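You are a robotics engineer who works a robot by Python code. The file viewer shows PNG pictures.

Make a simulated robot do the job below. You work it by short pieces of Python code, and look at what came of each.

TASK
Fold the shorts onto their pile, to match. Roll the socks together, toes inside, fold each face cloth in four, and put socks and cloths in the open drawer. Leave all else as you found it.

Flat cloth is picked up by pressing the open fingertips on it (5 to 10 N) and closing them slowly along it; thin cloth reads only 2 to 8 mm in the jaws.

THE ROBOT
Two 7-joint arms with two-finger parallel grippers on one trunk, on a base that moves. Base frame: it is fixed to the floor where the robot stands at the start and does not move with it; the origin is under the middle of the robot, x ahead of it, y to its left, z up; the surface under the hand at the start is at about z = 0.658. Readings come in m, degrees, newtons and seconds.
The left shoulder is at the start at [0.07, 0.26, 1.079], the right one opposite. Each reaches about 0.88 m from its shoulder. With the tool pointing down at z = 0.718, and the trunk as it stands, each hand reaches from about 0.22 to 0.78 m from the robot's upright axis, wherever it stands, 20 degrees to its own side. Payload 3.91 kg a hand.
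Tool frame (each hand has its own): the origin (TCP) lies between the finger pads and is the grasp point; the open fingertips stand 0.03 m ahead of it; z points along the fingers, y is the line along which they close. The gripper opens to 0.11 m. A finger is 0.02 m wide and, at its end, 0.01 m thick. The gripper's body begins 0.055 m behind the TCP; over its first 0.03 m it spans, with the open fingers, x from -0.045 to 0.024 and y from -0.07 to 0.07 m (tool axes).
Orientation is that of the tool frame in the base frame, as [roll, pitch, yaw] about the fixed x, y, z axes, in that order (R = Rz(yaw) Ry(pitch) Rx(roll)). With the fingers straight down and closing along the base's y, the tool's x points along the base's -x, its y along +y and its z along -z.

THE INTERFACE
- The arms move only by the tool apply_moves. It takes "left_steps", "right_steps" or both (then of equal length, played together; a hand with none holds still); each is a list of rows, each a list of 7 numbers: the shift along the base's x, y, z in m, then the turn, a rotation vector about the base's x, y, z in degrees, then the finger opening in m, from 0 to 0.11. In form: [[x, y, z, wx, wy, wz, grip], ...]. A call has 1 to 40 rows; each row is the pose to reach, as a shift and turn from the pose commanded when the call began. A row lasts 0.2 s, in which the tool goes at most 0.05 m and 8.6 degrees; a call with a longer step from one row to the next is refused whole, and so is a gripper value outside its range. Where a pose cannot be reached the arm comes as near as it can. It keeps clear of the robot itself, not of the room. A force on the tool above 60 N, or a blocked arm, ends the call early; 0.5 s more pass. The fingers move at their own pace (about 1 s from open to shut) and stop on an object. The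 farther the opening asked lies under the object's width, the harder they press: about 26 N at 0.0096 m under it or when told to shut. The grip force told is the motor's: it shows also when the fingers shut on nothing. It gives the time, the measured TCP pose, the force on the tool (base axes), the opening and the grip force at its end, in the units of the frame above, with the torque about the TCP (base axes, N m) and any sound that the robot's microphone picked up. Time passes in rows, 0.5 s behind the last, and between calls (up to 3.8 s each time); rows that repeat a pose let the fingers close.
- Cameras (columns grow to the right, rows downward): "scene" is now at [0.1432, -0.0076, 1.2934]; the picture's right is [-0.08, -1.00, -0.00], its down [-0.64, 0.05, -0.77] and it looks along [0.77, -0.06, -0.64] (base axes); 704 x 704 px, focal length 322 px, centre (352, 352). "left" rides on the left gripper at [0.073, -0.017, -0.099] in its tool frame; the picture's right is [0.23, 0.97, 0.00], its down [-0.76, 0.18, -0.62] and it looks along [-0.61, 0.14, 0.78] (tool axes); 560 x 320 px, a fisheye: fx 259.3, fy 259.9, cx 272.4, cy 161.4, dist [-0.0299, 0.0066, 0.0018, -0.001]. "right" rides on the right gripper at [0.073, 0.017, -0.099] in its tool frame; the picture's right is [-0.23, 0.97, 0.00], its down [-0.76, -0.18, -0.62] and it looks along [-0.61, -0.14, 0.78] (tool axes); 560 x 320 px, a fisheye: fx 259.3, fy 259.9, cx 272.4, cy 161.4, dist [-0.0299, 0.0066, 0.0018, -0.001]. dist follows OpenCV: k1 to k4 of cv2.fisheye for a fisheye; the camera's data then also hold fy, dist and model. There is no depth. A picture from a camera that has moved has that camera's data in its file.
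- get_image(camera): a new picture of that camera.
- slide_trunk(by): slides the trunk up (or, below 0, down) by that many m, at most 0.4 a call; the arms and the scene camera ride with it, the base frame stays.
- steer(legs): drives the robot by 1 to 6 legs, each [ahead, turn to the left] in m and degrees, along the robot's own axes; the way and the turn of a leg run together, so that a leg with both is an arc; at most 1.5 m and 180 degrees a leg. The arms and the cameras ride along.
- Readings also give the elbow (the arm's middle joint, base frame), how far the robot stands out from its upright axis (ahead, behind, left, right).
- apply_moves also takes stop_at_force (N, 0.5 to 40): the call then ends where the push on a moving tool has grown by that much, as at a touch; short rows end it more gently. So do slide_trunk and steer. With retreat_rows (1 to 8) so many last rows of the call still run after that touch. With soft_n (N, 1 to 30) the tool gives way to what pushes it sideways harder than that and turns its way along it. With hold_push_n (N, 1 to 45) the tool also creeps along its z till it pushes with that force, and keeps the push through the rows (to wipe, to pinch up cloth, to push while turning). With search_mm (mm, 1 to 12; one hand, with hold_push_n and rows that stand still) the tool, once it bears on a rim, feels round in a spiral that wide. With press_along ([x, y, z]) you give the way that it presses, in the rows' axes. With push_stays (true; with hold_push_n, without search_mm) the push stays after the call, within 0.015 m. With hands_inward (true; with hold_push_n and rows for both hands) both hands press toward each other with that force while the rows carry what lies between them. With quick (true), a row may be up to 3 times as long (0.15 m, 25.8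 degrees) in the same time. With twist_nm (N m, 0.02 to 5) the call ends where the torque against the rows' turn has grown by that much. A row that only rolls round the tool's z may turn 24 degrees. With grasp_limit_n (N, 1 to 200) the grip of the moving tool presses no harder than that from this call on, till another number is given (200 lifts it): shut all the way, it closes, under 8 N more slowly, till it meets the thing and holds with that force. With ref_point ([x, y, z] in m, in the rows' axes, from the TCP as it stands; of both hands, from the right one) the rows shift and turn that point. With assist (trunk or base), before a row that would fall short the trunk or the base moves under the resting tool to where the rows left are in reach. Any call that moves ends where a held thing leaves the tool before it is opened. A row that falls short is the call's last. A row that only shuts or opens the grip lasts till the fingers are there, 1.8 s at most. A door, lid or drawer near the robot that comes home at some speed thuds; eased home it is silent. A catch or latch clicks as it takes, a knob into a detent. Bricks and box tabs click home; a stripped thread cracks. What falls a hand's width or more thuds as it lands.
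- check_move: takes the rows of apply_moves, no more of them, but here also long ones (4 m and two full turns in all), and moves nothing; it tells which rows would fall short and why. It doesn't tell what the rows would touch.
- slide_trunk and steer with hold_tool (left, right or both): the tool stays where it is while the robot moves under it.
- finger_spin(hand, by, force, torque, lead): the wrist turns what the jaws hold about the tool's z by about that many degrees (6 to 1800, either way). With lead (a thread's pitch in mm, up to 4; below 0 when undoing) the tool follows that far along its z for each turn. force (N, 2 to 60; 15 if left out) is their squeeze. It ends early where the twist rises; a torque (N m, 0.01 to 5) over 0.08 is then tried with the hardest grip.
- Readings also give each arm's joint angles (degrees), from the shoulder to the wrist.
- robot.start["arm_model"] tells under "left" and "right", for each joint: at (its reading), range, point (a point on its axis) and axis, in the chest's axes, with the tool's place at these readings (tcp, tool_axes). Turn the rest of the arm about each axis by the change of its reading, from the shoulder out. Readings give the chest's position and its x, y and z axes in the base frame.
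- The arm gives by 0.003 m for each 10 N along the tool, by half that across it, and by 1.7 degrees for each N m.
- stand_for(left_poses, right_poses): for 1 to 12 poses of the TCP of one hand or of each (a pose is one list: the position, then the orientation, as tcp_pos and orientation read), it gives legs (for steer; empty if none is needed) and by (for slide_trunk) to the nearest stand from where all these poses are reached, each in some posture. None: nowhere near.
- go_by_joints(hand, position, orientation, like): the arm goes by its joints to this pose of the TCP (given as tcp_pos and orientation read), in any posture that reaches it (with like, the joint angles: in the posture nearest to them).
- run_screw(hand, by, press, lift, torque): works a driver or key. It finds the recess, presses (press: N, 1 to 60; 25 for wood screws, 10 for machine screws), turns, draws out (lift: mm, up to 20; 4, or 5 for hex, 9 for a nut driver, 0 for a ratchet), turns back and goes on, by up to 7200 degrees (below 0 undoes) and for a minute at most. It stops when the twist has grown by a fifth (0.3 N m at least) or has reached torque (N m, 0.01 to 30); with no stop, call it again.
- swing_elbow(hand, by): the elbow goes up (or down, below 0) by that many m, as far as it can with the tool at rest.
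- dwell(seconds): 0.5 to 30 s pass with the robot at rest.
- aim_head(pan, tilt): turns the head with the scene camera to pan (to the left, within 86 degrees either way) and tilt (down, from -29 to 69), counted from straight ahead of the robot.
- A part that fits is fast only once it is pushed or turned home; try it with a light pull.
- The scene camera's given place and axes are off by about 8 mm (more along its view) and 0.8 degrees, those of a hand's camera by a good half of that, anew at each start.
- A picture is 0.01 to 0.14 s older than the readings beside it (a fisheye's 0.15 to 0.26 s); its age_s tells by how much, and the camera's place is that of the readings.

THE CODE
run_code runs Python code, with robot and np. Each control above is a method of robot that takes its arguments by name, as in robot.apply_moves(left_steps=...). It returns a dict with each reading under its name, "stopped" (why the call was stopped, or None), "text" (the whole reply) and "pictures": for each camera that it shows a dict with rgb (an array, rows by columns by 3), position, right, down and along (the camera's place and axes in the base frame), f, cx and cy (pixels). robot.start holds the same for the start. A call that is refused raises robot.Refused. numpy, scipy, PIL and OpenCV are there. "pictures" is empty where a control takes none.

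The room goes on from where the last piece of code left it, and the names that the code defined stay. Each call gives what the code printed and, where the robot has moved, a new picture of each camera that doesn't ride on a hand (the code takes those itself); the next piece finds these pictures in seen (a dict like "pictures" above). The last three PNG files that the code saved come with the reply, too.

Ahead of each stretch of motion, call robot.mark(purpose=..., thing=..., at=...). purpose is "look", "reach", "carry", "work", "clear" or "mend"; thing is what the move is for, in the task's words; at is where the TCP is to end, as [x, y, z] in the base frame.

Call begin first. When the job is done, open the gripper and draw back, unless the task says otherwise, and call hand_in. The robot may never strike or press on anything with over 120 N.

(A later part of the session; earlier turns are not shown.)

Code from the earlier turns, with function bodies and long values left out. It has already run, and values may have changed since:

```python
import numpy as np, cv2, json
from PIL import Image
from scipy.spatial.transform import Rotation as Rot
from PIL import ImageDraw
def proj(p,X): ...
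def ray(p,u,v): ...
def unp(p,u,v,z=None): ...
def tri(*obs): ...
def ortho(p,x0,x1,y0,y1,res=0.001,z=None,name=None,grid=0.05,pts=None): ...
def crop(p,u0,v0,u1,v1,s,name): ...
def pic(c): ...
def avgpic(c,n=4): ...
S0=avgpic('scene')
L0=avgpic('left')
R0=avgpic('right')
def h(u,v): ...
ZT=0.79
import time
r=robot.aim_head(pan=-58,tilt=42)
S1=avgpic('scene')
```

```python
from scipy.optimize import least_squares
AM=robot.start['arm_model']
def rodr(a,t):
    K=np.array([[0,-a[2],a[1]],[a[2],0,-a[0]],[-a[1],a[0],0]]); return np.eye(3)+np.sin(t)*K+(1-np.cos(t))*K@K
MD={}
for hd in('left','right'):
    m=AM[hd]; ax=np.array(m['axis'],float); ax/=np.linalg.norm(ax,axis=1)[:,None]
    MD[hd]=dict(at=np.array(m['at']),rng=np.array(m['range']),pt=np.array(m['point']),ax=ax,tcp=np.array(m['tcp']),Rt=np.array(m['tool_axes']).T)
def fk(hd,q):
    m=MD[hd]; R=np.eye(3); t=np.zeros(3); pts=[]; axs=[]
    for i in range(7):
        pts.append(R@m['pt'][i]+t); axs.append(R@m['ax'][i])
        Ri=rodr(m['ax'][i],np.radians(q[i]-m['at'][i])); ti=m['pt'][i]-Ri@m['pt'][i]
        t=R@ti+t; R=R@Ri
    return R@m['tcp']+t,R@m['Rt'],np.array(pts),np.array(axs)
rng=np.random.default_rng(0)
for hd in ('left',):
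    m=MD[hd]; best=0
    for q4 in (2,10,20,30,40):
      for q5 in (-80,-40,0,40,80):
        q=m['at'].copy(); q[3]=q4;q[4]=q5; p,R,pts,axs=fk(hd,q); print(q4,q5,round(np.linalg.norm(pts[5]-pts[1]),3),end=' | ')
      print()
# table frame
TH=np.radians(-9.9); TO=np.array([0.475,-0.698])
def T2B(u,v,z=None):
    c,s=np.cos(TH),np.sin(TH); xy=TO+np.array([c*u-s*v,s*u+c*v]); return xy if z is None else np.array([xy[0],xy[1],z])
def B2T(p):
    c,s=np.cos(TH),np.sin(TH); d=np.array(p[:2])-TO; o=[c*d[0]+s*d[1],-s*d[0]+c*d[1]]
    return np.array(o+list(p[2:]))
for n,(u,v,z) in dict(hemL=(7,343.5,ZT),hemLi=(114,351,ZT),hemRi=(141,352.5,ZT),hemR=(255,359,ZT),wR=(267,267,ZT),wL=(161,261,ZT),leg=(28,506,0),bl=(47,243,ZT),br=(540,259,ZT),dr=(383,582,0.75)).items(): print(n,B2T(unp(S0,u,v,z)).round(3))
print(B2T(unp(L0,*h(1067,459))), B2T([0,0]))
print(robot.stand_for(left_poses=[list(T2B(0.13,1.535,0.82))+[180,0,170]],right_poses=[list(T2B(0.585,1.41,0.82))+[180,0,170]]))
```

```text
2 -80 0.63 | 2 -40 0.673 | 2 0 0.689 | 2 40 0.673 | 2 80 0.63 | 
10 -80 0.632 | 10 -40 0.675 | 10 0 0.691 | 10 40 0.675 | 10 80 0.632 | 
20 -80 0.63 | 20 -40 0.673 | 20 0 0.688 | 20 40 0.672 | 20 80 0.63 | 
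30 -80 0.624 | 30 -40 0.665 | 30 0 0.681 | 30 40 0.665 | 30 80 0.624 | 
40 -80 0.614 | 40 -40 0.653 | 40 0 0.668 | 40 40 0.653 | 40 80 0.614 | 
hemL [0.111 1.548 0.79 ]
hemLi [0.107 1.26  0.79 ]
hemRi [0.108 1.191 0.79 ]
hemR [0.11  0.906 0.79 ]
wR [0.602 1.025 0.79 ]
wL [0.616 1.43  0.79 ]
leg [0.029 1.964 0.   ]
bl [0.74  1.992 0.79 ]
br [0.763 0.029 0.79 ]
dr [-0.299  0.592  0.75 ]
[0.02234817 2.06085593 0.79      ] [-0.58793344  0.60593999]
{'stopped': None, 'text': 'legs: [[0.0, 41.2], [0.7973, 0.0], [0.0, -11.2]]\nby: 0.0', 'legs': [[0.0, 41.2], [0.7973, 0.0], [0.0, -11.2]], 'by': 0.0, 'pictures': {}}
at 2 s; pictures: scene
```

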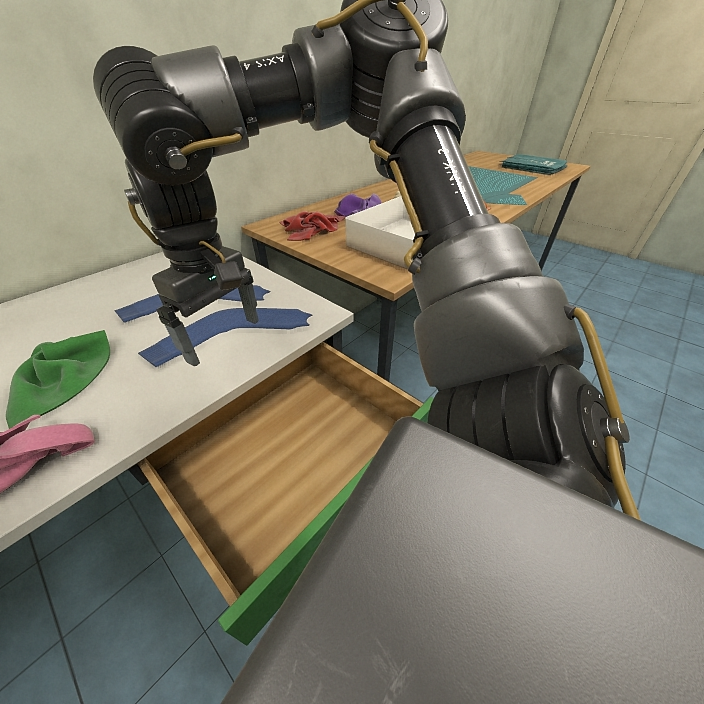

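```python
def ik(hd,p,R,q0,iters=60,w=0.15,lim_margin=3):
    m=MD[hd]; q=np.array(q0,float); lo=m['rng'][:,0]+lim_margin; hi=m['rng'][:,1]-lim_margin
    for it in range(iters):
        t,Rc,pts,axs=fk(hd,q)
        er=Rot.from_matrix(R@Rc.T).as_rotvec()
        e=np.r_[p-t,w*er]
        if np.linalg.norm(e)<3e-4: break
        J=np.vstack([np.cross(axs,t-pts).T,w*axs.T])
        act=np.ones(7)
        for _ in range(2):
            Ja=J*act; dq=np.degrees(Ja.T@np.linalg.solve(Ja@Ja.T+3e-4*np.eye(6),e))
            blk=((q<=lo+1e-6)&(dq<0))|((q>=hi-1e-6)&(dq>0))
            if not blk.any(): break
            act[blk]=0
        s=min(1,20/max(1e-9,np.abs(dq).max())); q=np.clip(q+s*dq,lo,hi)
    t,Rc,pts,axs=fk(hd,q)
    return q,np.linalg.norm(p-t),np.degrees(np.linalg.norm(Rot.from_matrix(R@Rc.T).as_rotvec()))
def spheres(hd,q):
    t,R,pts,axs=fk(hd,q); S=[]
    for a,b,r,n in((pts[2],pts[3],0.062,5),(pts[3],pts[4],0.055,5),(pts[4],pts[5],0.06,2),(pts[5],pts[6],0.05,2)):
        for s in np.linspace(0,1,n): S.append(np.r_[a+(b-a)*s,r])
    for y in(-0.04,0.04): S.append(np.r_[t+R@np.array([-0.005,y,-0.085]),0.042])
    S.append(np.r_[t+R@np.array([0.07,0,-0.105]),0.03]); S.append(np.r_[t+R@np.array([0,0,-0.01]),0.03])
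    return np.array(S)
def clear(qL,qR):
    A=spheres('left',qL); B=spheres('right',qR)
    d=(np.linalg.norm(A[:,None,:3]-B[None,:,:3],axis=2)-A[:,None,3]-B[None,:,3]).min()
    def box(S):
        S=S[3:]; lo=np.array([-0.12,-0.19,-0.5]); hi=np.array([0.135,0.19,0.3])
        return (np.linalg.norm(np.maximum(0,np.maximum(lo-S[:,:3],S[:,:3]-hi)),axis=1)-S[:,3]).min()
    return d,min(box(A),box(B))
def Rz(a): return Rot.from_euler('z',a,degrees=True).as_matrix()
def Rx(a): return Rot.from_euler('x',a,degrees=True).as_matrix()
def Ry(a): return Rot.from_euler('y',a,degrees=True).as_matrix()
RD=np.diag([-1.,1,-1])
def toolR(yaw=0,fwd=0,left=0):
    # fingers down, closing along y; fwd: fingertips lean to +x, left: fingertips lean to +y; then yaw about z
    return Rz(yaw)@Rx(left)@Ry(-fwd)@RD
def inchest(p,R,st):
    u0,v0,hd,zc=st; M=Rz(-hd); return M@(np.array(p)-np.array([u0,v0,zc])),M@R
vc=1.228
def foldpath(side,n=7):
    out=[]
    for a in np.linspace(0,np.pi,n):
        out.append((np.array([0.135,vc+side*0.298*np.cos(a),0.82+0.26*np.sin(a)]),np.array([0.57,vc+side*0.178*np.cos(a),0.82+0.155*np.sin(a)]),a/np.pi))
    return out
def evalstand(st,near,side,tn,tf,ln,lf,verbose=False):
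    far='left' if near=='right' else 'right'
    q={k:MD[k]['at'].copy() for k in MD}; err=0; cl=9; cb=9
    for pn,pf,s in foldpath(side):
        for hd,p,R in((near,pn,toolR(0,tn,ln*s)),(far,pf,toolR(0,tf+(45-tf)*s,lf*s))):
            pc,Rc=inchest(p,R,st); q[hd],e,ea=ik(hd,pc,Rc,q[hd],iters=25); err=max(err,e+ea*0.002)
        a,b=clear(q['left'],q['right']); cl=min(cl,a); cb=min(cb,b)
        if verbose: print(round(s,2),round(err,3),round(a,3),round(b,3),q['left'].round(),q['right'].round())
        if err>0.03: break
    return err,cl,cb
t0=time.time(); res=[]
for near in('left','right'):
  for hdg in range(-90,91,15):
    for v0 in np.arange(0.8,1.75,0.1):
      for u0 in (-0.2,-0.26):
        st=(u0,v0,hdg,1.15)
        far='left' if near=='right' else 'right'
        ok=True
        for pn,pf,s in foldpath(1,3):
            for hd,p,mx in((near,pn,0.84),(far,pf,0.86)):
                pc,_=inchest(p,np.eye(3),st)
                if np.linalg.norm((pc-MD[hd]['pt'][1])[:2])>mx-0.03 : ok=False
                if pc[0]<0.22 and abs(pc[1])<0.3: ok=False
        if ok: res.append((near,hdg,round(v0,2),u0))
print(len(res)); print(res)
```

```text
94
[('left', -15, np.float64(1.4), -0.2), ('left', 0, np.float64(1.3), -0.2), ('left', 0, np.float64(1.4), -0.2), ('left', 0, np.float64(1.4), -0.26), ('left', 15, np.float64(1.2), -0.2), ('left', 15, np.float64(1.2), -0.26), ('left', 15, np.float64(1.3), -0.2), ('left', 15, np.float64(1.3), -0.26), ('left', 30, np.float64(1.1), -0.2), ('left', 30, np.float64(1.1), -0.26), ('left', 30, np.float64(1.2), -0.2), ('left', 30, np.float64(1.2), -0.26), ('left', 30, np.float64(1.3), -0.2), ('left', 30, np.float64(1.3), -0.26), ('left', 45, np.float64(1.0), -0.26), ('left', 45, np.float64(1.1), -0.2), ('left', 45, np.float64(1.1),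 -0.26), ('left', 45, np.float64(1.2), -0.2), ('left', 45, np.float64(1.2), -0.26), ('left', 45, np.float64(1.3), -0.26), ('left', 60, np.float64(0.9), -0.26), ('left', 60, np.float64(1.0), -0.2), ('left', 60, np.float64(1.0), -0.26), ('left', 60, np.float64(1.1), -0.2), ('left', 60, np.float64(1.1), -0.26), ('left', 60, np.float64(1.2), -0.26), ('left', 60, np.float64(1.3), -0.2), ('left', 75, np.float64(0.9), -0.2), ('left', 75, np.float64(0.9), -0.26), ('left', 75, np.float64(1.0), -0.2), ('left', 75, np.float64(1.0), -0.26), ('left', 75, np.float64(1.1), -0.26), ('left', 75, np.float64(1.2), -0.2), ('left', 75, np.float64(1.2), -0.26), ('left', 75, np.float64(1.3), -0.2), ('left', 75, np.float64(1.3), -0.26), ('left', 90, np.float64(1.0), -0.2), ('left', 90, np.float64(1.0), -0.26), ('left', 90, np.float64(1.1), -0.2), ('left', 90, np.float64(1.1), -0.26), ('left', 90, np.float64(1.2), -0.2), ('left', 90, np.float64(1.2), -0.26), ('left', 90, np.float64(1.3), -0.2), ('left', 90, np.float64(1.3), -0.26), ('left', 90, np.float64(1.4), -0.2), ('right', -90, np.float64(1.1), -0.2), ('right', -90, np.float64(1.2), -0.2), ('right', -90, np.float64(1.2), -0.26), ('right', -90, np.float64(1.3), -0.2), ('right', -90, np.float64(1.3), -0.26), ('right', -90, np.float64(1.4), -0.2), ('right', -90, np.float64(1.4), -0.26), ('right', -90, np.float64(1.5), -0.2), ('right', -75, np.float64(1.1), -0.2), ('right', -75, np.float64(1.2), -0.2), ('right', -75, np.float64(1.2), -0.26), ('right', -75, np.float64(1.3), -0.2), ('right', -75, np.float64(1.3), -0.26), ('right', -75, np.float64(1.4), -0.2), ('right', -75, np.float64(1.4), -0.26), ('right', -75, np.float64(1.5), -0.2), ('right', -75, np.float64(1.5), -0.26), ('right', -75, np.float64(1.6), -0.2), ('right', -60, np.float64(1.1),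 -0.2), ('right', -60, np.float64(1.2), -0.2), ('right', -60, np.float64(1.2), -0.26), ('right', -60, np.float64(1.3), -0.2), ('right', -60, np.float64(1.3), -0.26), ('right', -60, np.float64(1.4), -0.2), ('right', -60, np.float64(1.4), -0.26), ('right', -60, np.float64(1.5), -0.2), ('right', -60, np.float64(1.5), -0.26), ('right', -60, np.float64(1.6), -0.2), ('right', -45, np.float64(1.1), -0.2), ('right', -45, np.float64(1.2), -0.26), ('right', -45, np.float64(1.3), -0.2), ('right', -45, np.float64(1.3), -0.26), ('right', -45, np.float64(1.4), -0.2), ('right', -45, np.float64(1.4), -0.26), ('right', -30, np.float64(1.1), -0.2), ('right', -30, np.float64(1.2), -0.2), ('right', -30, np.float64(1.2), -0.26), ('right', -30, np.float64(1.3), -0.2), ('right', -30, np.float64(1.3), -0.26), ('right', -30, np.float64(1.4), -0.2), ('right', -15, np.float64(1.1), -0.2), ('right', -15, np.float64(1.1), -0.26), ('right', -15, np.float64(1.2), -0.2), ('right', -15, np.float64(1.2), -0.26), ('right', -15, np.float64(1.3), -0.2), ('right', 0, np.float64(1.1), -0.2), ('right', 0, np.float64(1.1), -0.26), ('right', 0, np.float64(1.2), -0.2), ('right', 15, np.float64(1.0), -0.2)]
at 2 s; pictures: none, as the robot has not moved
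```

```python
def evalhand(st,hd,poses,q0=None):
    q=MD[hd]['at'].copy() if q0 is None else q0; qs=[];err=0
    for p,R in poses:
        pc,Rc=inchest(p,R,st); q,e,ea=ik(hd,pc,Rc,q,iters=30); err=max(err,e+ea*0.002); qs.append(q)
        if err>0.02: break
    return err,qs
t0=time.time(); good=[]
for near,hdg,v0,u0 in res:
    if near!='left': continue
    st=(u0,v0,hdg,1.12); far='right'
    fp=foldpath(1,7)
    bn=[];bf=[]
    for flip in(0,180):
        for tn in(0,20):
          for ln in (0,-30,30):
            e,qs=evalhand(st,near,[(pn,toolR(0,tn,ln*s)@Rz(flip)) for pn,pf,s in fp])
            if e<0.004: bn.append((flip,tn,ln,qs))
        for tf in(15,30):
          for lf in(0,-30):
            e,qs=evalhand(st,far,[(pf,toolR(0,tf,lf*s)@Rz(flip)) for pn,pf,s in fp])
            if e<0.004: bf.append((flip,tf,lf,qs))
    if bn and bf:
        best=max(((min(min(clear(a,b)) for a,b in zip(n[3],f[3])),n[:3],f[:3]) for n in bn for f in bf))
        print(st,len(bn),len(bf),best)
    if time.time()-t0>100: print('stop',hdg);break
print(time.time()-t0)
```

```text
12.163641452789307
at 2 s; pictures: none, as the robot has not moved
```

```python
def ikm(hd,p,R,n=12,q0=None):
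    m=MD[hd]; best=None
    for i in range(n):
        s=(m['at'] if q0 is None else q0) if i==0 else rng.uniform(m['rng'][:,0],m['rng'][:,1])
        r=ik(hd,p,R,s,iters=50)
        if best is None or r[1]+0.002*r[2]<best[1]+0.002*best[2]: best=r
        if best[1]+0.002*best[2]<0.001: break
    return best
for st in [(-0.2,1.2,30,1.12),(-0.22,1.1,60,1.12),(-0.2,1.35,0,1.12)]:
    print(st)
    for pn,pf,s in foldpath(1,3):
        for hd,p,R in(('left',pn,toolR(0,0,0)),('right',pf,toolR(0,30,0))):
          for flip in (0,180):
            pc,Rc=inchest(p,R@Rz(flip),st); q,e,ea=ikm(hd,pc,Rc); print(s,hd,flip,pc.round(2),round(e,3),round(ea,1),q.round())
```

```text
(-0.2, 1.2, 30, 1.12)
0.0 left 0 [ 0.45  0.11 -0.3 ] 0.0 0.0 [ 105.   13. -120.  113.  -61.    3.  157.]
0.0 left 180 [ 0.45  0.11 -0.3 ] 0.0 0.0 [  92.   17. -101.  111.  -80.   -2.  -26.]
0.0 right 0 [ 0.77 -0.21 -0.3 ] 0.0 0.0 [  91.    0. -122.   36.  -61.   -3.  162.]
0.0 right 180 [ 0.77 -0.21 -0.3 ] 0.0 0.0 [  96.   -3. -144.   44.  -50.   11.   -1.]
0.5 left 0 [ 0.3  -0.14 -0.04] 0.0 0.0 [ 154.  -20. -109.  100.  -29.   50. -162.]
0.5 left 180 [ 0.3  -0.14 -0.04] 0.0 0.1 [ 156.  -20. -112.  100.  -24.   50.   20.]
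0.5 right 0 [ 0.68 -0.36 -0.15] 0.0 0.0 [ 115.   31. -121.   82.  -70.   -6.  169.]
0.5 right 180 [ 0.68 -0.36 -0.15] 0.0 0.0 [ 125.   24. -144.   86.  -53.    4.   -2.]
1.0 left 0 [ 0.16 -0.4  -0.3 ] 0.135 45.3 [ 55. -20. -85.  96. -62. -29. 169.]
1.0 left 180 [ 0.16 -0.4  -0.3 ] 0.138 51.9 [  8. -20. -97.  99.  46. -79. 169.]
1.0 right 0 [ 0.59 -0.51 -0.3 ] 0.0 0.0 [ 108.   54. -135.   94.  -48.  -20.  157.]
1.0 right 180 [ 0.59 -0.51 -0.3 ] 0.0 0.0 [ 112.   51. -144.   95.  -43.  -18.  -20.]
(-0.22, 1.1, 60, 1.12)
0.0 left 0 [ 0.55 -0.09 -0.3 ] 0.001 0.4 [  91.  -20. -103.   48.  -80.    9.   99.]
0.0 left 180 [ 0.55 -0.09 -0.3 ] 0.001 0.4 [  91.  -20. -104.   48.  -80.   10.  -81.]
0.0 right 0 [ 0.66 -0.53 -0.3 ] 0.0 0.0 [  89.   41. -104.   59.  -71.  -23.  169.]
0.0 right 180 [ 0.66 -0.53 -0.3 ] 0.0 0.0 [ 103.   33. -144.   66.  -54.   -2.    7.]
0.5 left 0 [ 0.29 -0.24 -0.04] 0.037 12.8 [ 147.  -20. -103.   94.  -29.   43.  169.]
0.5 left 180 [ 0.29 -0.24 -0.04] 0.035 13.2 [ 148.  -20. -104.   95.  -27.   43.   -8.]
0.5 right 0 [ 0.51 -0.62 -0.15] 0.0 0.0 [ -33.  142.   -5.  102.  -41.    2. -169.]
0.5 right 180 [ 0.51 -0.62 -0.15] 0.0 0.0 [ 137.   61. -144.   97.  -76.  -10.   -2.]
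1.0 left 0 [ 0.03 -0.39 -0.3 ] 0.187 17.1 [  -4.  -20.  -92.  109.   -6. -112.   37.]
1.0 left 180 [ 0.03 -0.39 -0.3 ] 0.116 41.7 [-10. -20. -98.  99.  38. -76. 169.]
1.0 right 0 [ 0.35 -0.71 -0.3 ] 0.0 0.0 [ 141.  102. -141.  103.  -76.  -36.  150.]
1.0 right 180 [ 0.35 -0.71 -0.3 ] 0.0 0.0 [ 138.  101. -140.  104.  -75.  -35.  -29.]
(-0.2, 1.35, 0, 1.12)
0.0 left 0 [ 0.34  0.18 -0.3 ] 0.0 0.0 [ 118.    8. -143.  141.  -36.  -13. -157.]
0.0 left 180 [ 0.34  0.18 -0.3 ] 0.0 0.1 [ 110.   16. -129.  141.  -53.  -12.   25.]
0.0 right 0 [ 0.77  0.06 -0.3 ] 0.005 2.2 [ 70. -20. -35.  21. -17. -61.  54.]
0.0 right 180 [ 0.77  0.06 -0.3 ] 0.005 2.2 [  70.  -20.  -35.   21.  -17.  -61. -126.]
0.5 left 0 [ 0.34 -0.12 -0.04] 0.0 0.0 [ 133.  -16.  -90.   95.  -72.   40. -153.]
0.5 left 180 [ 0.34 -0.12 -0.04] 0.0 0.0 [ 146.  -16. -105.   99.  -45.   47.   37.]
0.5 right 0 [ 0.77 -0.12 -0.15] 0.0 0.0 [ 110.    1. -127.   52.  -54.   13.  149.]
0.5 right 180 [ 0.77 -0.12 -0.15] 0.0 0.0 [ 65.  -9. -19.  59.  32. -97. 169.]
1.0 left 0 [ 0.34 -0.42 -0.3 ] 0.121 43.2 [  76.  -20. -102.   80.  -38.   -6. -169.]
1.0 left 180 [ 0.34 -0.42 -0.3 ] 0.187 28.0 [ 62. -20. -71.  78. -81. -34.   1.]
1.0 right 0 [ 0.77 -0.3  -0.3 ] 0.0 0.0 [  96.   21. -128.   57.  -39.    3.  136.]
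1.0 right 180 [ 0.77 -0.3  -0.3 ] 0.0 0.0 [ 50.   1.   5.  62.   6. -82. 169.]
at 2 s; pictures: none, as the robot has not moved
```

```python
FL=Rz(180)
Q0={'left':np.array([110,16,-125,110,-60,0,0.]),'right':np.array([110,16,-125,110,-60,0,0.])}
def pair(st,near,pn,Rn,pf,Rf):
    far='left' if near=='right' else 'right'; q={}; err=0
    for hd,p,R in((near,pn,Rn),(far,pf,Rf)):
        pc,Rc=inchest(p,R,st); q[hd],e,ea=ik(hd,pc,Rc,Q0[hd],iters=40); err=max(err,e+0.002*ea)
    return err,clear(q['left'],q['right']),q
PN={'s':np.array([0.135,1.525,0.82]),'m':np.array([0.135,1.228,1.06]),'e':np.array([0.135,0.93,0.83])}
PF={'s':np.array([0.565,1.405,0.816]),'m':np.array([0.565,1.228,0.97]),'e':np.array([0.565,1.05,0.825])}
t0=time.time()
for near,vs in(('left',(0.95,1.0,1.05,1.1)),('right',(1.35,1.4,1.45,1.5))):
  for zc in(1.1,1.22):
    for v0 in vs:
        line=''
        for ph in 'se':
            b=(-9,)
            for hdg in range(-50,51,10):
                st=(-0.2,v0,hdg,zc)
                e,c,q=pair(st,near,PN[ph],toolR(0,0,0)@FL,PF[ph],toolR(0,30 if ph=='s' else 40,0)@FL)
                sc=min(c) if e<0.002 else -1-e
                if sc>b[0]: b=(sc,hdg,np.round(c,3))
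            line+=f'  {ph}: {b[0]:.3f} h{b[1]} {b[2]}'
        print(near,zc,v0,line)
print(time.time()-t0)
```

```text
left 1.1 0.95   s: -1.056 h50 [0.186 0.182]  e: -0.012 h10 [-0.012  0.123]
left 1.1 1.0   s: -1.023 h50 [0.175 0.18 ]  e: -0.043 h0 [-0.043  0.132]
left 1.1 1.05   s: 0.177 h50 [0.181 0.177]  e: -0.053 h0 [-0.053  0.137]
left 1.1 1.1   s: 0.174 h40 [0.174 0.186]  e: -0.076 h-10 [-0.076  0.149]
left 1.22 0.95   s: -1.077 h50 [0.19  0.183]  e: -1.005 h10 [-0.054  0.132]
left 1.22 1.0   s: -1.044 h50 [0.19  0.184]  e: -1.008 h10 [-0.018  0.127]
left 1.22 1.05   s: -1.009 h50 [0.177 0.181]  e: -0.083 h0 [-0.083  0.141]
left 1.22 1.1   s: 0.180 h50 [0.195 0.18 ]  e: -1.015 h-10 [-0.088  0.131]
right 1.1 1.35   s: -1.025 h10 [-0.094  0.153]  e: 0.166 h-50 [0.166 0.172]
right 1.1 1.4   s: -1.004 h0 [-0.088  0.14 ]  e: 0.158 h-50 [0.158 0.176]
right 1.1 1.45   s: -1.011 h-10 [-0.013  0.128]  e: -1.005 h-50 [0.142 0.179]
right 1.1 1.5   s: -0.045 h-10 [-0.045  0.123]  e: -1.041 h-50 [0.165 0.181]
right 1.22 1.35   s: -1.027 h0 [-0.076  0.137]  e: 0.169 h-50 [0.169 0.18 ]
right 1.22 1.4   s: -1.017 h0 [-0.071  0.142]  e: 0.155 h-50 [0.155 0.183]
right 1.22 1.45   s: -1.009 h-10 [-0.051  0.126]  e: -1.031 h-50 [0.165 0.185]
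right 1.22 1.5   s: -1.014 h-20 [0.023 0.115]  e: -1.064 h-50 [0.175 0.183]
4.974305868148804
at 2 s; pictures: none, as the robot has not moved
```

```python
from scipy.spatial.transform import Slerp
from scipy.interpolate import PchipInterpolator
ST=dict(r)
def upd(r):
    global ST
    ST=r; return r
def cur(hd):
    return np.array(ST[hd+'_tcp_pos'],float),Rot.from_euler('xyz',ST[hd+'_orientation'],degrees=True).as_matrix()
GR={'left':0.11,'right':0.11}
def brief(r=None):
    r=r or ST
    print('t',r['time'],'stopped:',r['stopped'],'| base T',B2T(r['robot x, y, heading'][:2]).round(3),round(r['robot x, y, heading'][2]-np.degrees(TH),1),'chest z',r['chest position'][2],'out',r['stands out'])
    for hd in('left','right'):
        print(' ',hd,'T',B2T(r[hd+'_tcp_pos']).round(4),r[hd+'_orientation'],'F',r[hd+'_wrist_force'],'w',r[hd+'_grip_width'],'gf',r[hd+'_gripper_force'],'q',np.round(r[hd+'_joint angles']).astype(int).tolist(),'elb',B2T(r[hd+'_elbow']).round(2))
    known=('time','left_','right_','trunk travel','robot x','stands out','chest ','head pan')
    for l in r['text'].split('\n'):
        if not l.startswith(known): print('  >',l)
def TP(u,v,z): return T2B(u,v,z)
def TR(yaw=0,fwd=0,left=0,flip=False): return Rz(np.degrees(TH))@toolR(yaw,fwd,left)@(FL if flip else np.eye(3))
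def plan(L=None,R=None,v=0.04,w=8.0,ease=True,hold=0,minrows=2):
    # L,R: lists of (pos,Rmat,grip), same length; None entries keep the previous value
    W={}
    for hd,l in(('left',L),('right',R)):
        if l is None: continue
        p,M=cur(hd); g=GR[hd]; ws=[(p,M,g)]
        for a in l:
            p=p if a[0] is None else np.array(a[0],float); M=M if a[1] is None else a[1]; g=g if a[2] is None else a[2]; ws.append((p,M,g))
        W[hd]=ws
    n=len(next(iter(W.values()))); ts=[0]
    for i in range(1,n):
        d=0.3
        for ws in W.values():
            d=max(d,np.linalg.norm(ws[i][0]-ws[i-1][0])/v,np.degrees(Rot.from_matrix(ws[i][1]@ws[i-1][1].T).magnitude())/w)
        ts.append(ts[-1]+d)
    ts=np.array(ts); N=max(minrows,int(np.ceil(ts[-1]+(1.5 if ease else 0))))
    while True:
        if ease and N>3:
            sp=np.minimum(1,np.minimum(np.arange(1,N+1),np.arange(N,0,-1))/2.5)
        else: sp=np.ones(N)
        tt=np.minimum(np.cumsum(sp)/sp.sum()*ts[-1],ts[-1]); out={}; ok=True
        for hd,ws in W.items():
            Pp=np.array([a[0] for a in ws]); 
            pos=PchipInterpolator(ts,Pp)(tt) if n>2 else Pp[0]+np.outer(tt/ts[-1],Pp[1]-Pp[0])
            rr=Slerp(ts,Rot.from_matrix([a[1] for a in ws]))(tt); gg=np.interp(tt,ts,[a[2] for a in ws])
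            rv=(rr*Rot.from_matrix(ws[0][1]).inv()).as_rotvec(degrees=True)
            rows=np.c_[pos-Pp[0],rv,np.clip(gg,0,0.11)]
            if np.linalg.norm(np.diff(np.vstack([Pp[0],pos]),axis=0),axis=1).max()>0.049: ok=False
            allr=Rot.concatenate([Rot.from_matrix(ws[0][1]),rr])
            if np.degrees((allr[1:]*allr[:-1].inv()).magnitude()).max()>8.5: ok=False
            out[hd+'_steps']=rows.tolist()+[rows[-1].tolist()]*hold
        if ok: return out
        N+=1
def run(pl,quiet=False,**kw):
    n=len(next(iter(pl.values()))); assert n<=40,n
    r=upd(robot.apply_moves(**pl,**kw))
    for k,rows in pl.items(): GR[k[:-6]]=rows[-1][6]
    if not quiet: brief(r)
    return r
def move(L=None,R=None,v=0.04,w=8.0,ease=True,hold=0,minrows=2,check=True,quiet=False,**kw):
    pl=plan(L,R,v,w,ease,hold,minrows)
    if check:
        c=robot.check_move(**pl)
        if not okcheck(c): print('CHECK:',c['text']); raise RuntimeError('not reachable')
    return run(pl,quiet,**kw)
def mark(purpose,thing,at): robot.mark(purpose=purpose,thing=thing,at=[float(x) for x in at])
p,M=cur('right')
pl=plan(R=[(p+[0.02,0,0.0],Rz(90)@M,None)])
c=robot.check_move(**pl); print(c)
```

```text
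{'stopped': None, 'text': 'every row is in reach', 'every row is in reach': '', 'pictures': {}}
at 2 s; pictures: scene
```

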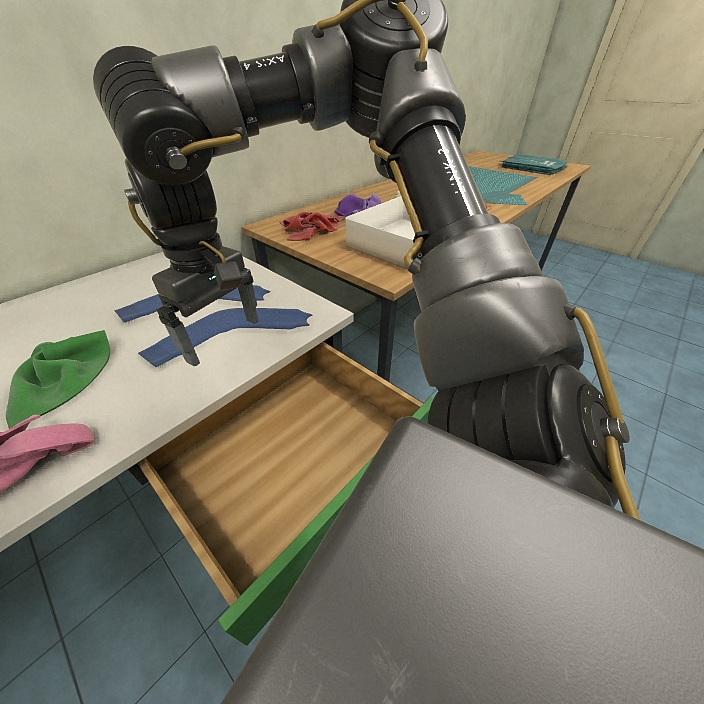

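```python
def okcheck(c): return c['text'].strip().startswith('every row is in reach')
mark('reach','shorts',p+[0.03,-0.03,0])
upd(robot.aim_head(pan=0,tilt=42))
move(R=[(p+[0.03,-0.03,0.0],Rz(85)@M,0.07)])
R1=avgpic('right',3); crop(R1,0,0,560,320,2.5,'c1.png')
S2=avgpic('scene')
```

```text
t 6.3 stopped: None | base T [-0.589  0.604] 9.8 chest z 1.0798 out [0.64, 0.28, 0.4, 0.55]
  left T [-0.0422  0.8702  0.9985] [180.0, 0.0, 179.9] F [0.0, -0.1, 0.0] w 0.1099 gf 0.1 q [125, 13, -121, 81, -74, 37, 154] elb [-0.26  0.99  1.28]
  right T [-0.0259  0.3562  0.9914] [179.8, -0.1, -94.8] F [0.1, 0.4, -0.1] w 0.0711 gf 0.0 q [137, 37, -134, 103, -71, 32, 62] elb [-0.21  0.2   1.3 ]
  > right joints allow a turn about the tool's z of: [110.0, -230.0]
at 6 s; pictures: scene, c1.png
```

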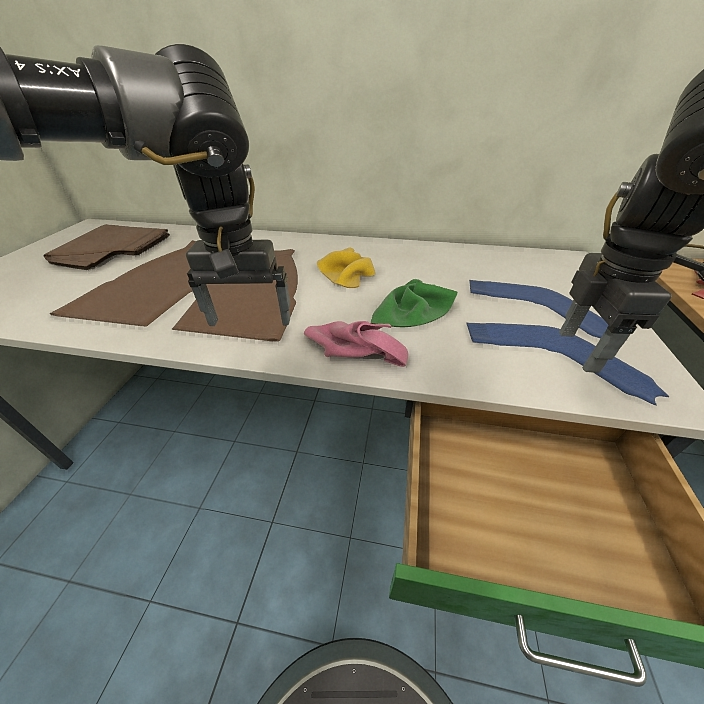

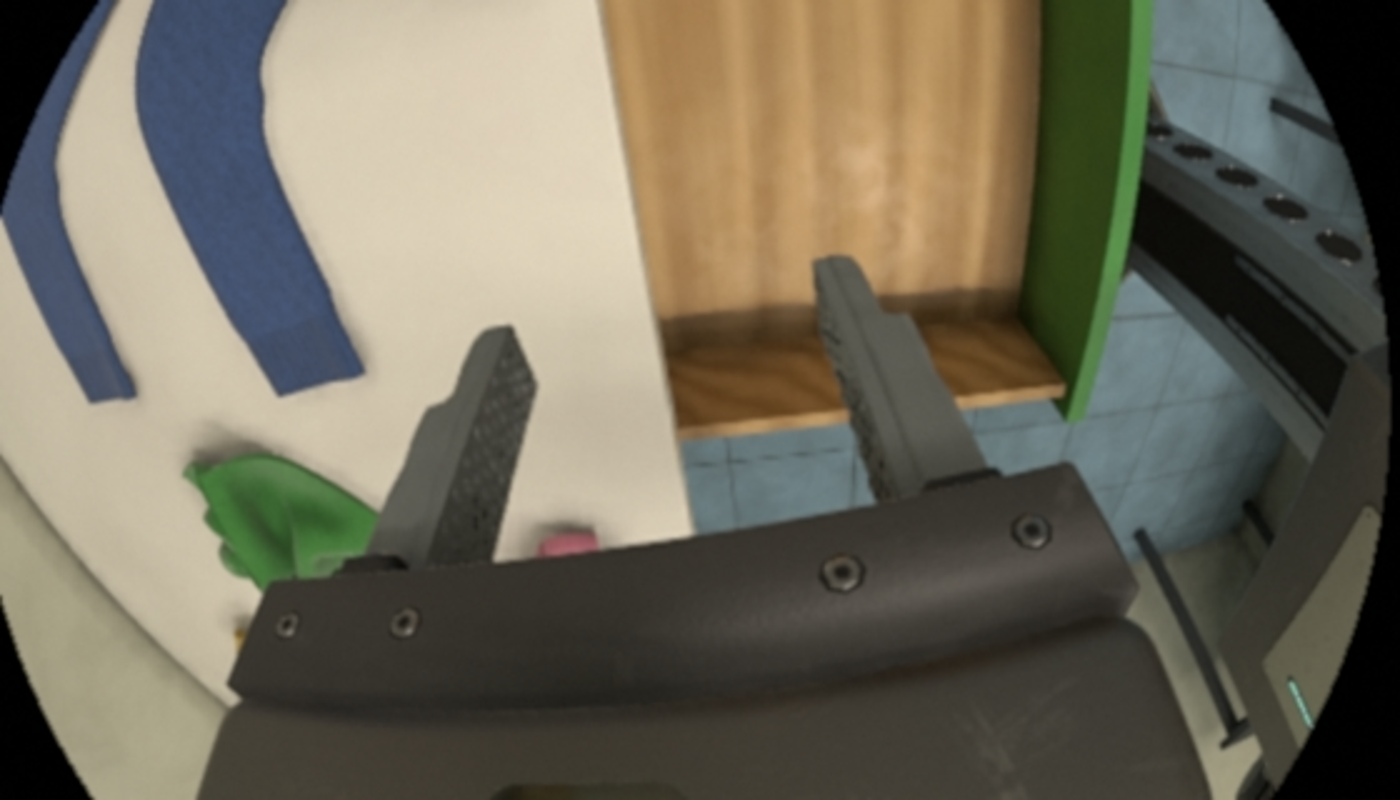

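```python
def g(u,v,s=2.5): return (u/s-0.5+0.5/s,v/s-0.5+0.5/s)
o=np.array(R1['position']); print(o)
for n,(u,v) in dict(a1=(1160,118),a2=(1375,240),b1=(1150,150),b2=(1360,300),c1=(1140,180),c2=(1340,365),d1=(1132,245),d2=(1325,420),e1=(1125,268),e2=(1312,455),ch1=(1350,360),ch2=(1228,650),ch3=(1385,345),ch4=(1290,770)).items():
    d=ray(R1,*g(u,v)); print(n,'slope',round(d[1]/d[0],3),[ (o+d*(x-o[0])/d[0]).round(3).tolist() for x in(0.13,0.0,-0.08)])
# drawer corners
print(tri((S2,397,565),(R1,*g(1085,420))))
print(tri((S2,413,401),(R1,*g(680,440))))
print(tri((S2,468,323),(R1,*g(280,395))),tri((S2,471,341),(R1,*g(363,374))),tri((S2,470,281),(R1,*g(90,402))),tri((S2,471,292),(R1,*g(135,396))))
```

```text
[ 0.4884 -0.4135  1.0905]
a1 slope -0.48 [[0.13, -0.241, 0.647], [0.0, -0.179, 0.486], [-0.08, -0.14, 0.387]]
a2 slope -0.459 [[0.13, -0.249, 0.885], [0.0, -0.189, 0.811], [-0.08, -0.153, 0.765]]
b1 slope -0.577 [[0.13, -0.207, 0.631], [0.0, -0.132, 0.464], [-0.08, -0.085, 0.362]]
b2 slope -0.575 [[0.13, -0.207, 0.884], [-0.0, -0.133, 0.81], [-0.08, -0.087, 0.764]]
c1 slope -0.676 [[0.13, -0.171, 0.615], [0.0, -0.083, 0.442], [-0.08, -0.029, 0.336]]
c2 slope -0.715 [[0.13, -0.157, 0.884], [-0.0, -0.064, 0.809], [-0.08, -0.007, 0.763]]
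d1 slope -0.881 [[0.13, -0.098, 0.604], [0.0, 0.017, 0.427], [-0.08, 0.087, 0.319]]
d2 slope -0.839 [[0.13, -0.113, 0.888], [0.0, -0.004, 0.814], [-0.08, 0.063, 0.769]]
e1 slope -0.97 [[0.13, -0.066, 0.593], [0.0, 0.06, 0.413], [-0.08, 0.138, 0.302]]
e2 slope -0.93 [[0.13, -0.08, 0.889], [0.0, 0.041, 0.816], [-0.08, 0.115, 0.771]]
ch1 slope -0.689 [[0.13, -0.167, 0.891], [0.0, -0.077, 0.818], [-0.08, -0.022, 0.774]]
ch2 slope -1.613 [[0.13, 0.165, 0.913], [0.0, 0.374, 0.849], [-0.08, 0.503, 0.809]]
ch3 slope -0.609 [[0.13, -0.195, 0.914], [0.0, -0.116, 0.85], [-0.08, -0.067, 0.811]]
ch4 slope -1.557 [[0.13, 0.144, 1.058], [0.0, 0.347, 1.046], [-0.08, 0.471, 1.039]]
(array([ 0.2788863 , -0.0620514 ,  0.76855043]), [0.0014114143496794407, 0.0014114143496794435])
(array([ 0.58144186, -0.12987017,  0.75423315]), [0.0008279518287919367, 0.0008279518287916995])
(array([ 0.79301827, -0.28948974,  0.80781011]), [0.0037887506293457687, 0.0037887506293457053]) (array([ 0.72724428, -0.27981851,  0.80333521]), [0.0031557688657244507, 0.0031557688657241267]) (array([ 1.00425824, -0.35306863,  0.80725291]), [0.004709590077178957, 0.004709590077178869]) (array([ 0.93702463, -0.33686869,  0.80864058]), [0.003210323331782802, 0.003210323331782925])
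at 6 s; pictures: none, as the robot has not moved
```

```python
ZT=0.80
def baseT():
    b=ST['robot x, y, heading']; q=B2T(b[:2]); return q[0],q[1],b[2]-np.degrees(TH)
mark('reach','shorts',TP(0.45,1.1,1.07))
upd(robot.slide_trunk(by=0.08))
r=upd(robot.steer(legs=[[0,50],[0.582,-25]])); brief()
S3=avgpic('scene',6)
def orthoT(p,u0,u1,v0,v1,res=0.001,z=None,name=None,grid=0.05,pts=None,gain=1.0,lines=None):
    z=ZT if z is None else z
    us=np.arange(u1,u0,-res); vs=np.arange(v1,v0,-res); U,V=np.meshgrid(us,vs,indexing='ij')
    c,s=np.cos(TH),np.sin(TH)
    uv=proj(p,np.stack([TO[0]+c*U-s*V,TO[1]+s*U+c*V,np.full_like(U,z)],-1)).astype(np.float32)
    im=cv2.remap(p['rgb'],uv[...,0],uv[...,1],cv2.INTER_CUBIC)
    if gain!=1: im=np.clip(255*(im/255.)**(1/gain),0,255).astype(np.uint8)
    if name:
        I=Image.fromarray(im); d=ImageDraw.Draw(I,'RGBA')
        if grid:
            for x in np.arange(np.ceil(u0/grid-1e-6)*grid,u1,grid):
                r=(u1-x)/res; d.line([(0,r),(I.width,r)],fill=(0,0,0,40)); d.text((2,r-11),f'{x:.2f}',fill=(255,0,0,255))
            for y in np.arange(np.ceil(v0/grid-1e-6)*grid,v1,grid):
                cc=(v1-y)/res; d.line([(cc,0),(cc,I.height)],fill=(0,0,0,40)); d.text((cc+2,2),f'{y:.2f}',fill=(255,0,0,255))
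        for q in (pts or []):
            cc=(v1-q[1])/res; r=(u1-q[0])/res; d.ellipse([cc-3,r-3,cc+3,r+3],outline=(0,255,255,255))
        for ln in (lines or []):
            d.line([((v1-q[1])/res,(u1-q[0])/res) for q in ln],fill=(0,255,255,200))
        I.save(name)
    return im
orthoT(S3,-0.05,0.85,0.75,2.15,res=0.001,name='o.png',gain=1.2);
```

```text
t 13.9 stopped: None | base T [-0.199  1.028] 34.5 chest z 1.1582 out [0.64, 0.28, 0.4, 0.55]
  left T [0.1896 1.4954 1.0781] [-179.9, 0.0, -155.5] F [0.1, 0.2, 0.0] w 0.1099 gf 0.0 q [125, 13, -120, 81, -75, 37, 154] elb [-0.06  1.51  1.36]
  right T [0.4184 1.0354 1.0713] [179.8, -0.2, -70.4] F [0.2, 0.2, -0.2] w 0.0711 gf 0.0 q [137, 36, -134, 103, -70, 33, 63] elb [0.32 0.81 1.38]
at 14 s; pictures: scene, o.png
```

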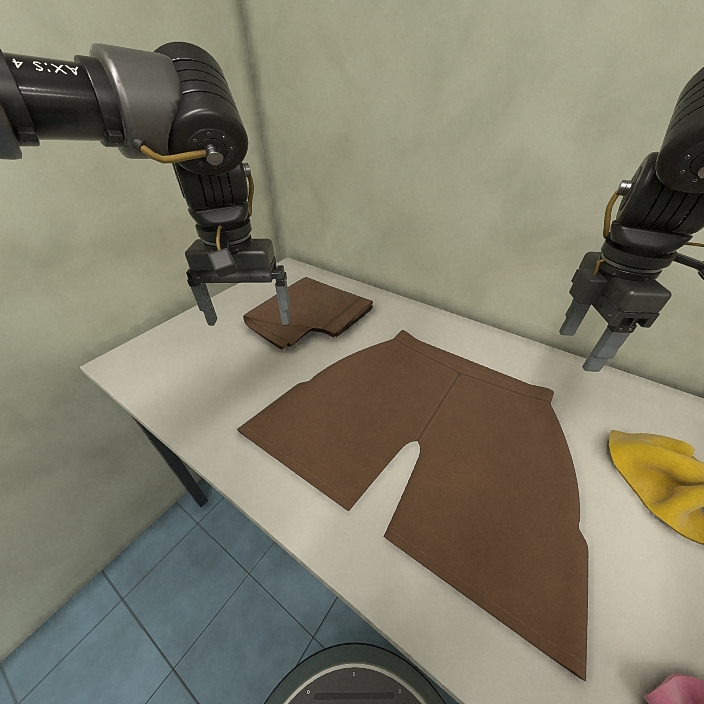

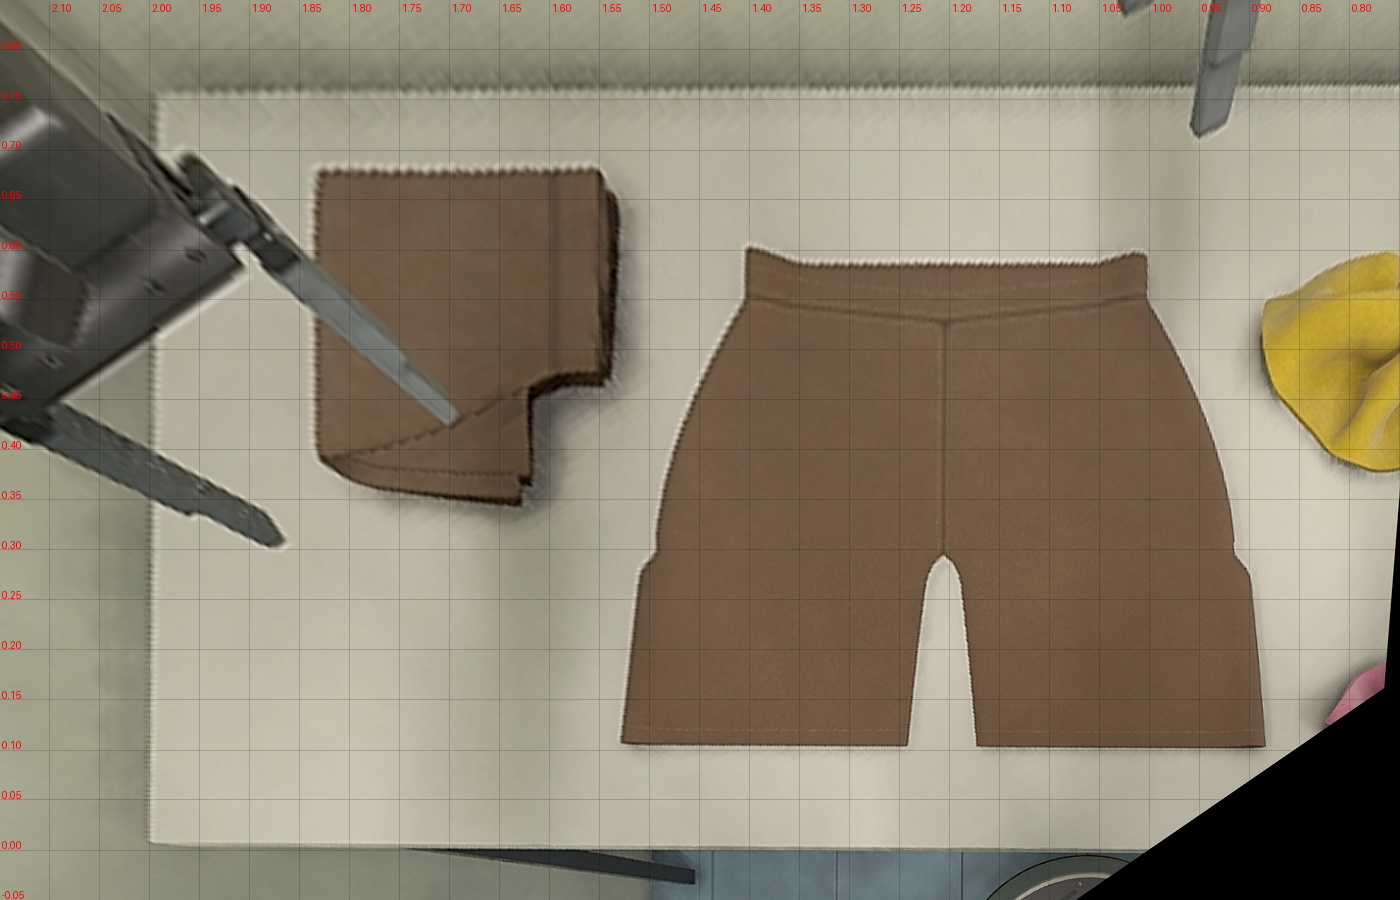

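```python
def cropg(p,u0,v0,u1,v1,s,name,gain=1.0,grid=10):
    a=p['rgb'][v0:v1,u0:u1]
    if gain!=1: a=np.clip(255*(a/255.)**(1/gain),0,255).astype(np.uint8)
    I=Image.fromarray(a).resize((int((u1-u0)*s),int((v1-v0)*s)),Image.BICUBIC); d=ImageDraw.Draw(I,'RGBA')
    if grid:
        for u in range((u0//grid+1)*grid,u1,grid):
            x=(u-u0+0.5)*s; d.line([(x,0),(x,8)],fill=(255,0,0,255)); d.text((x+2,8),str(u),fill=(255,0,0,255))
            for v in range((v0//grid+1)*grid,v1,grid):
                y=(v-v0+0.5)*s; d.ellipse([x-1,y-1,x+1,y+1],fill=(0,255,255,150))
        for v in range((v0//grid+1)*grid,v1,grid):
            y=(v-v0+0.5)*s; d.text((2,y-5),str(v),fill=(255,0,0,255))
    I.save(name)
cropg(S3,230,265,390,360,9,'c1.png',gain=1.6)
cropg(S2,35,215,180,280,10,'c2.png',gain=1.6)
Lp=avgpic('left',3);Rp=avgpic('right',3)
Image.fromarray(np.vstack([Lp['rgb'],Rp['rgb']])).resize((1120,1280),Image.BICUBIC).save('c3.png')
```

```text
at 14 s; pictures: c1.png, c2.png, c3.png
```

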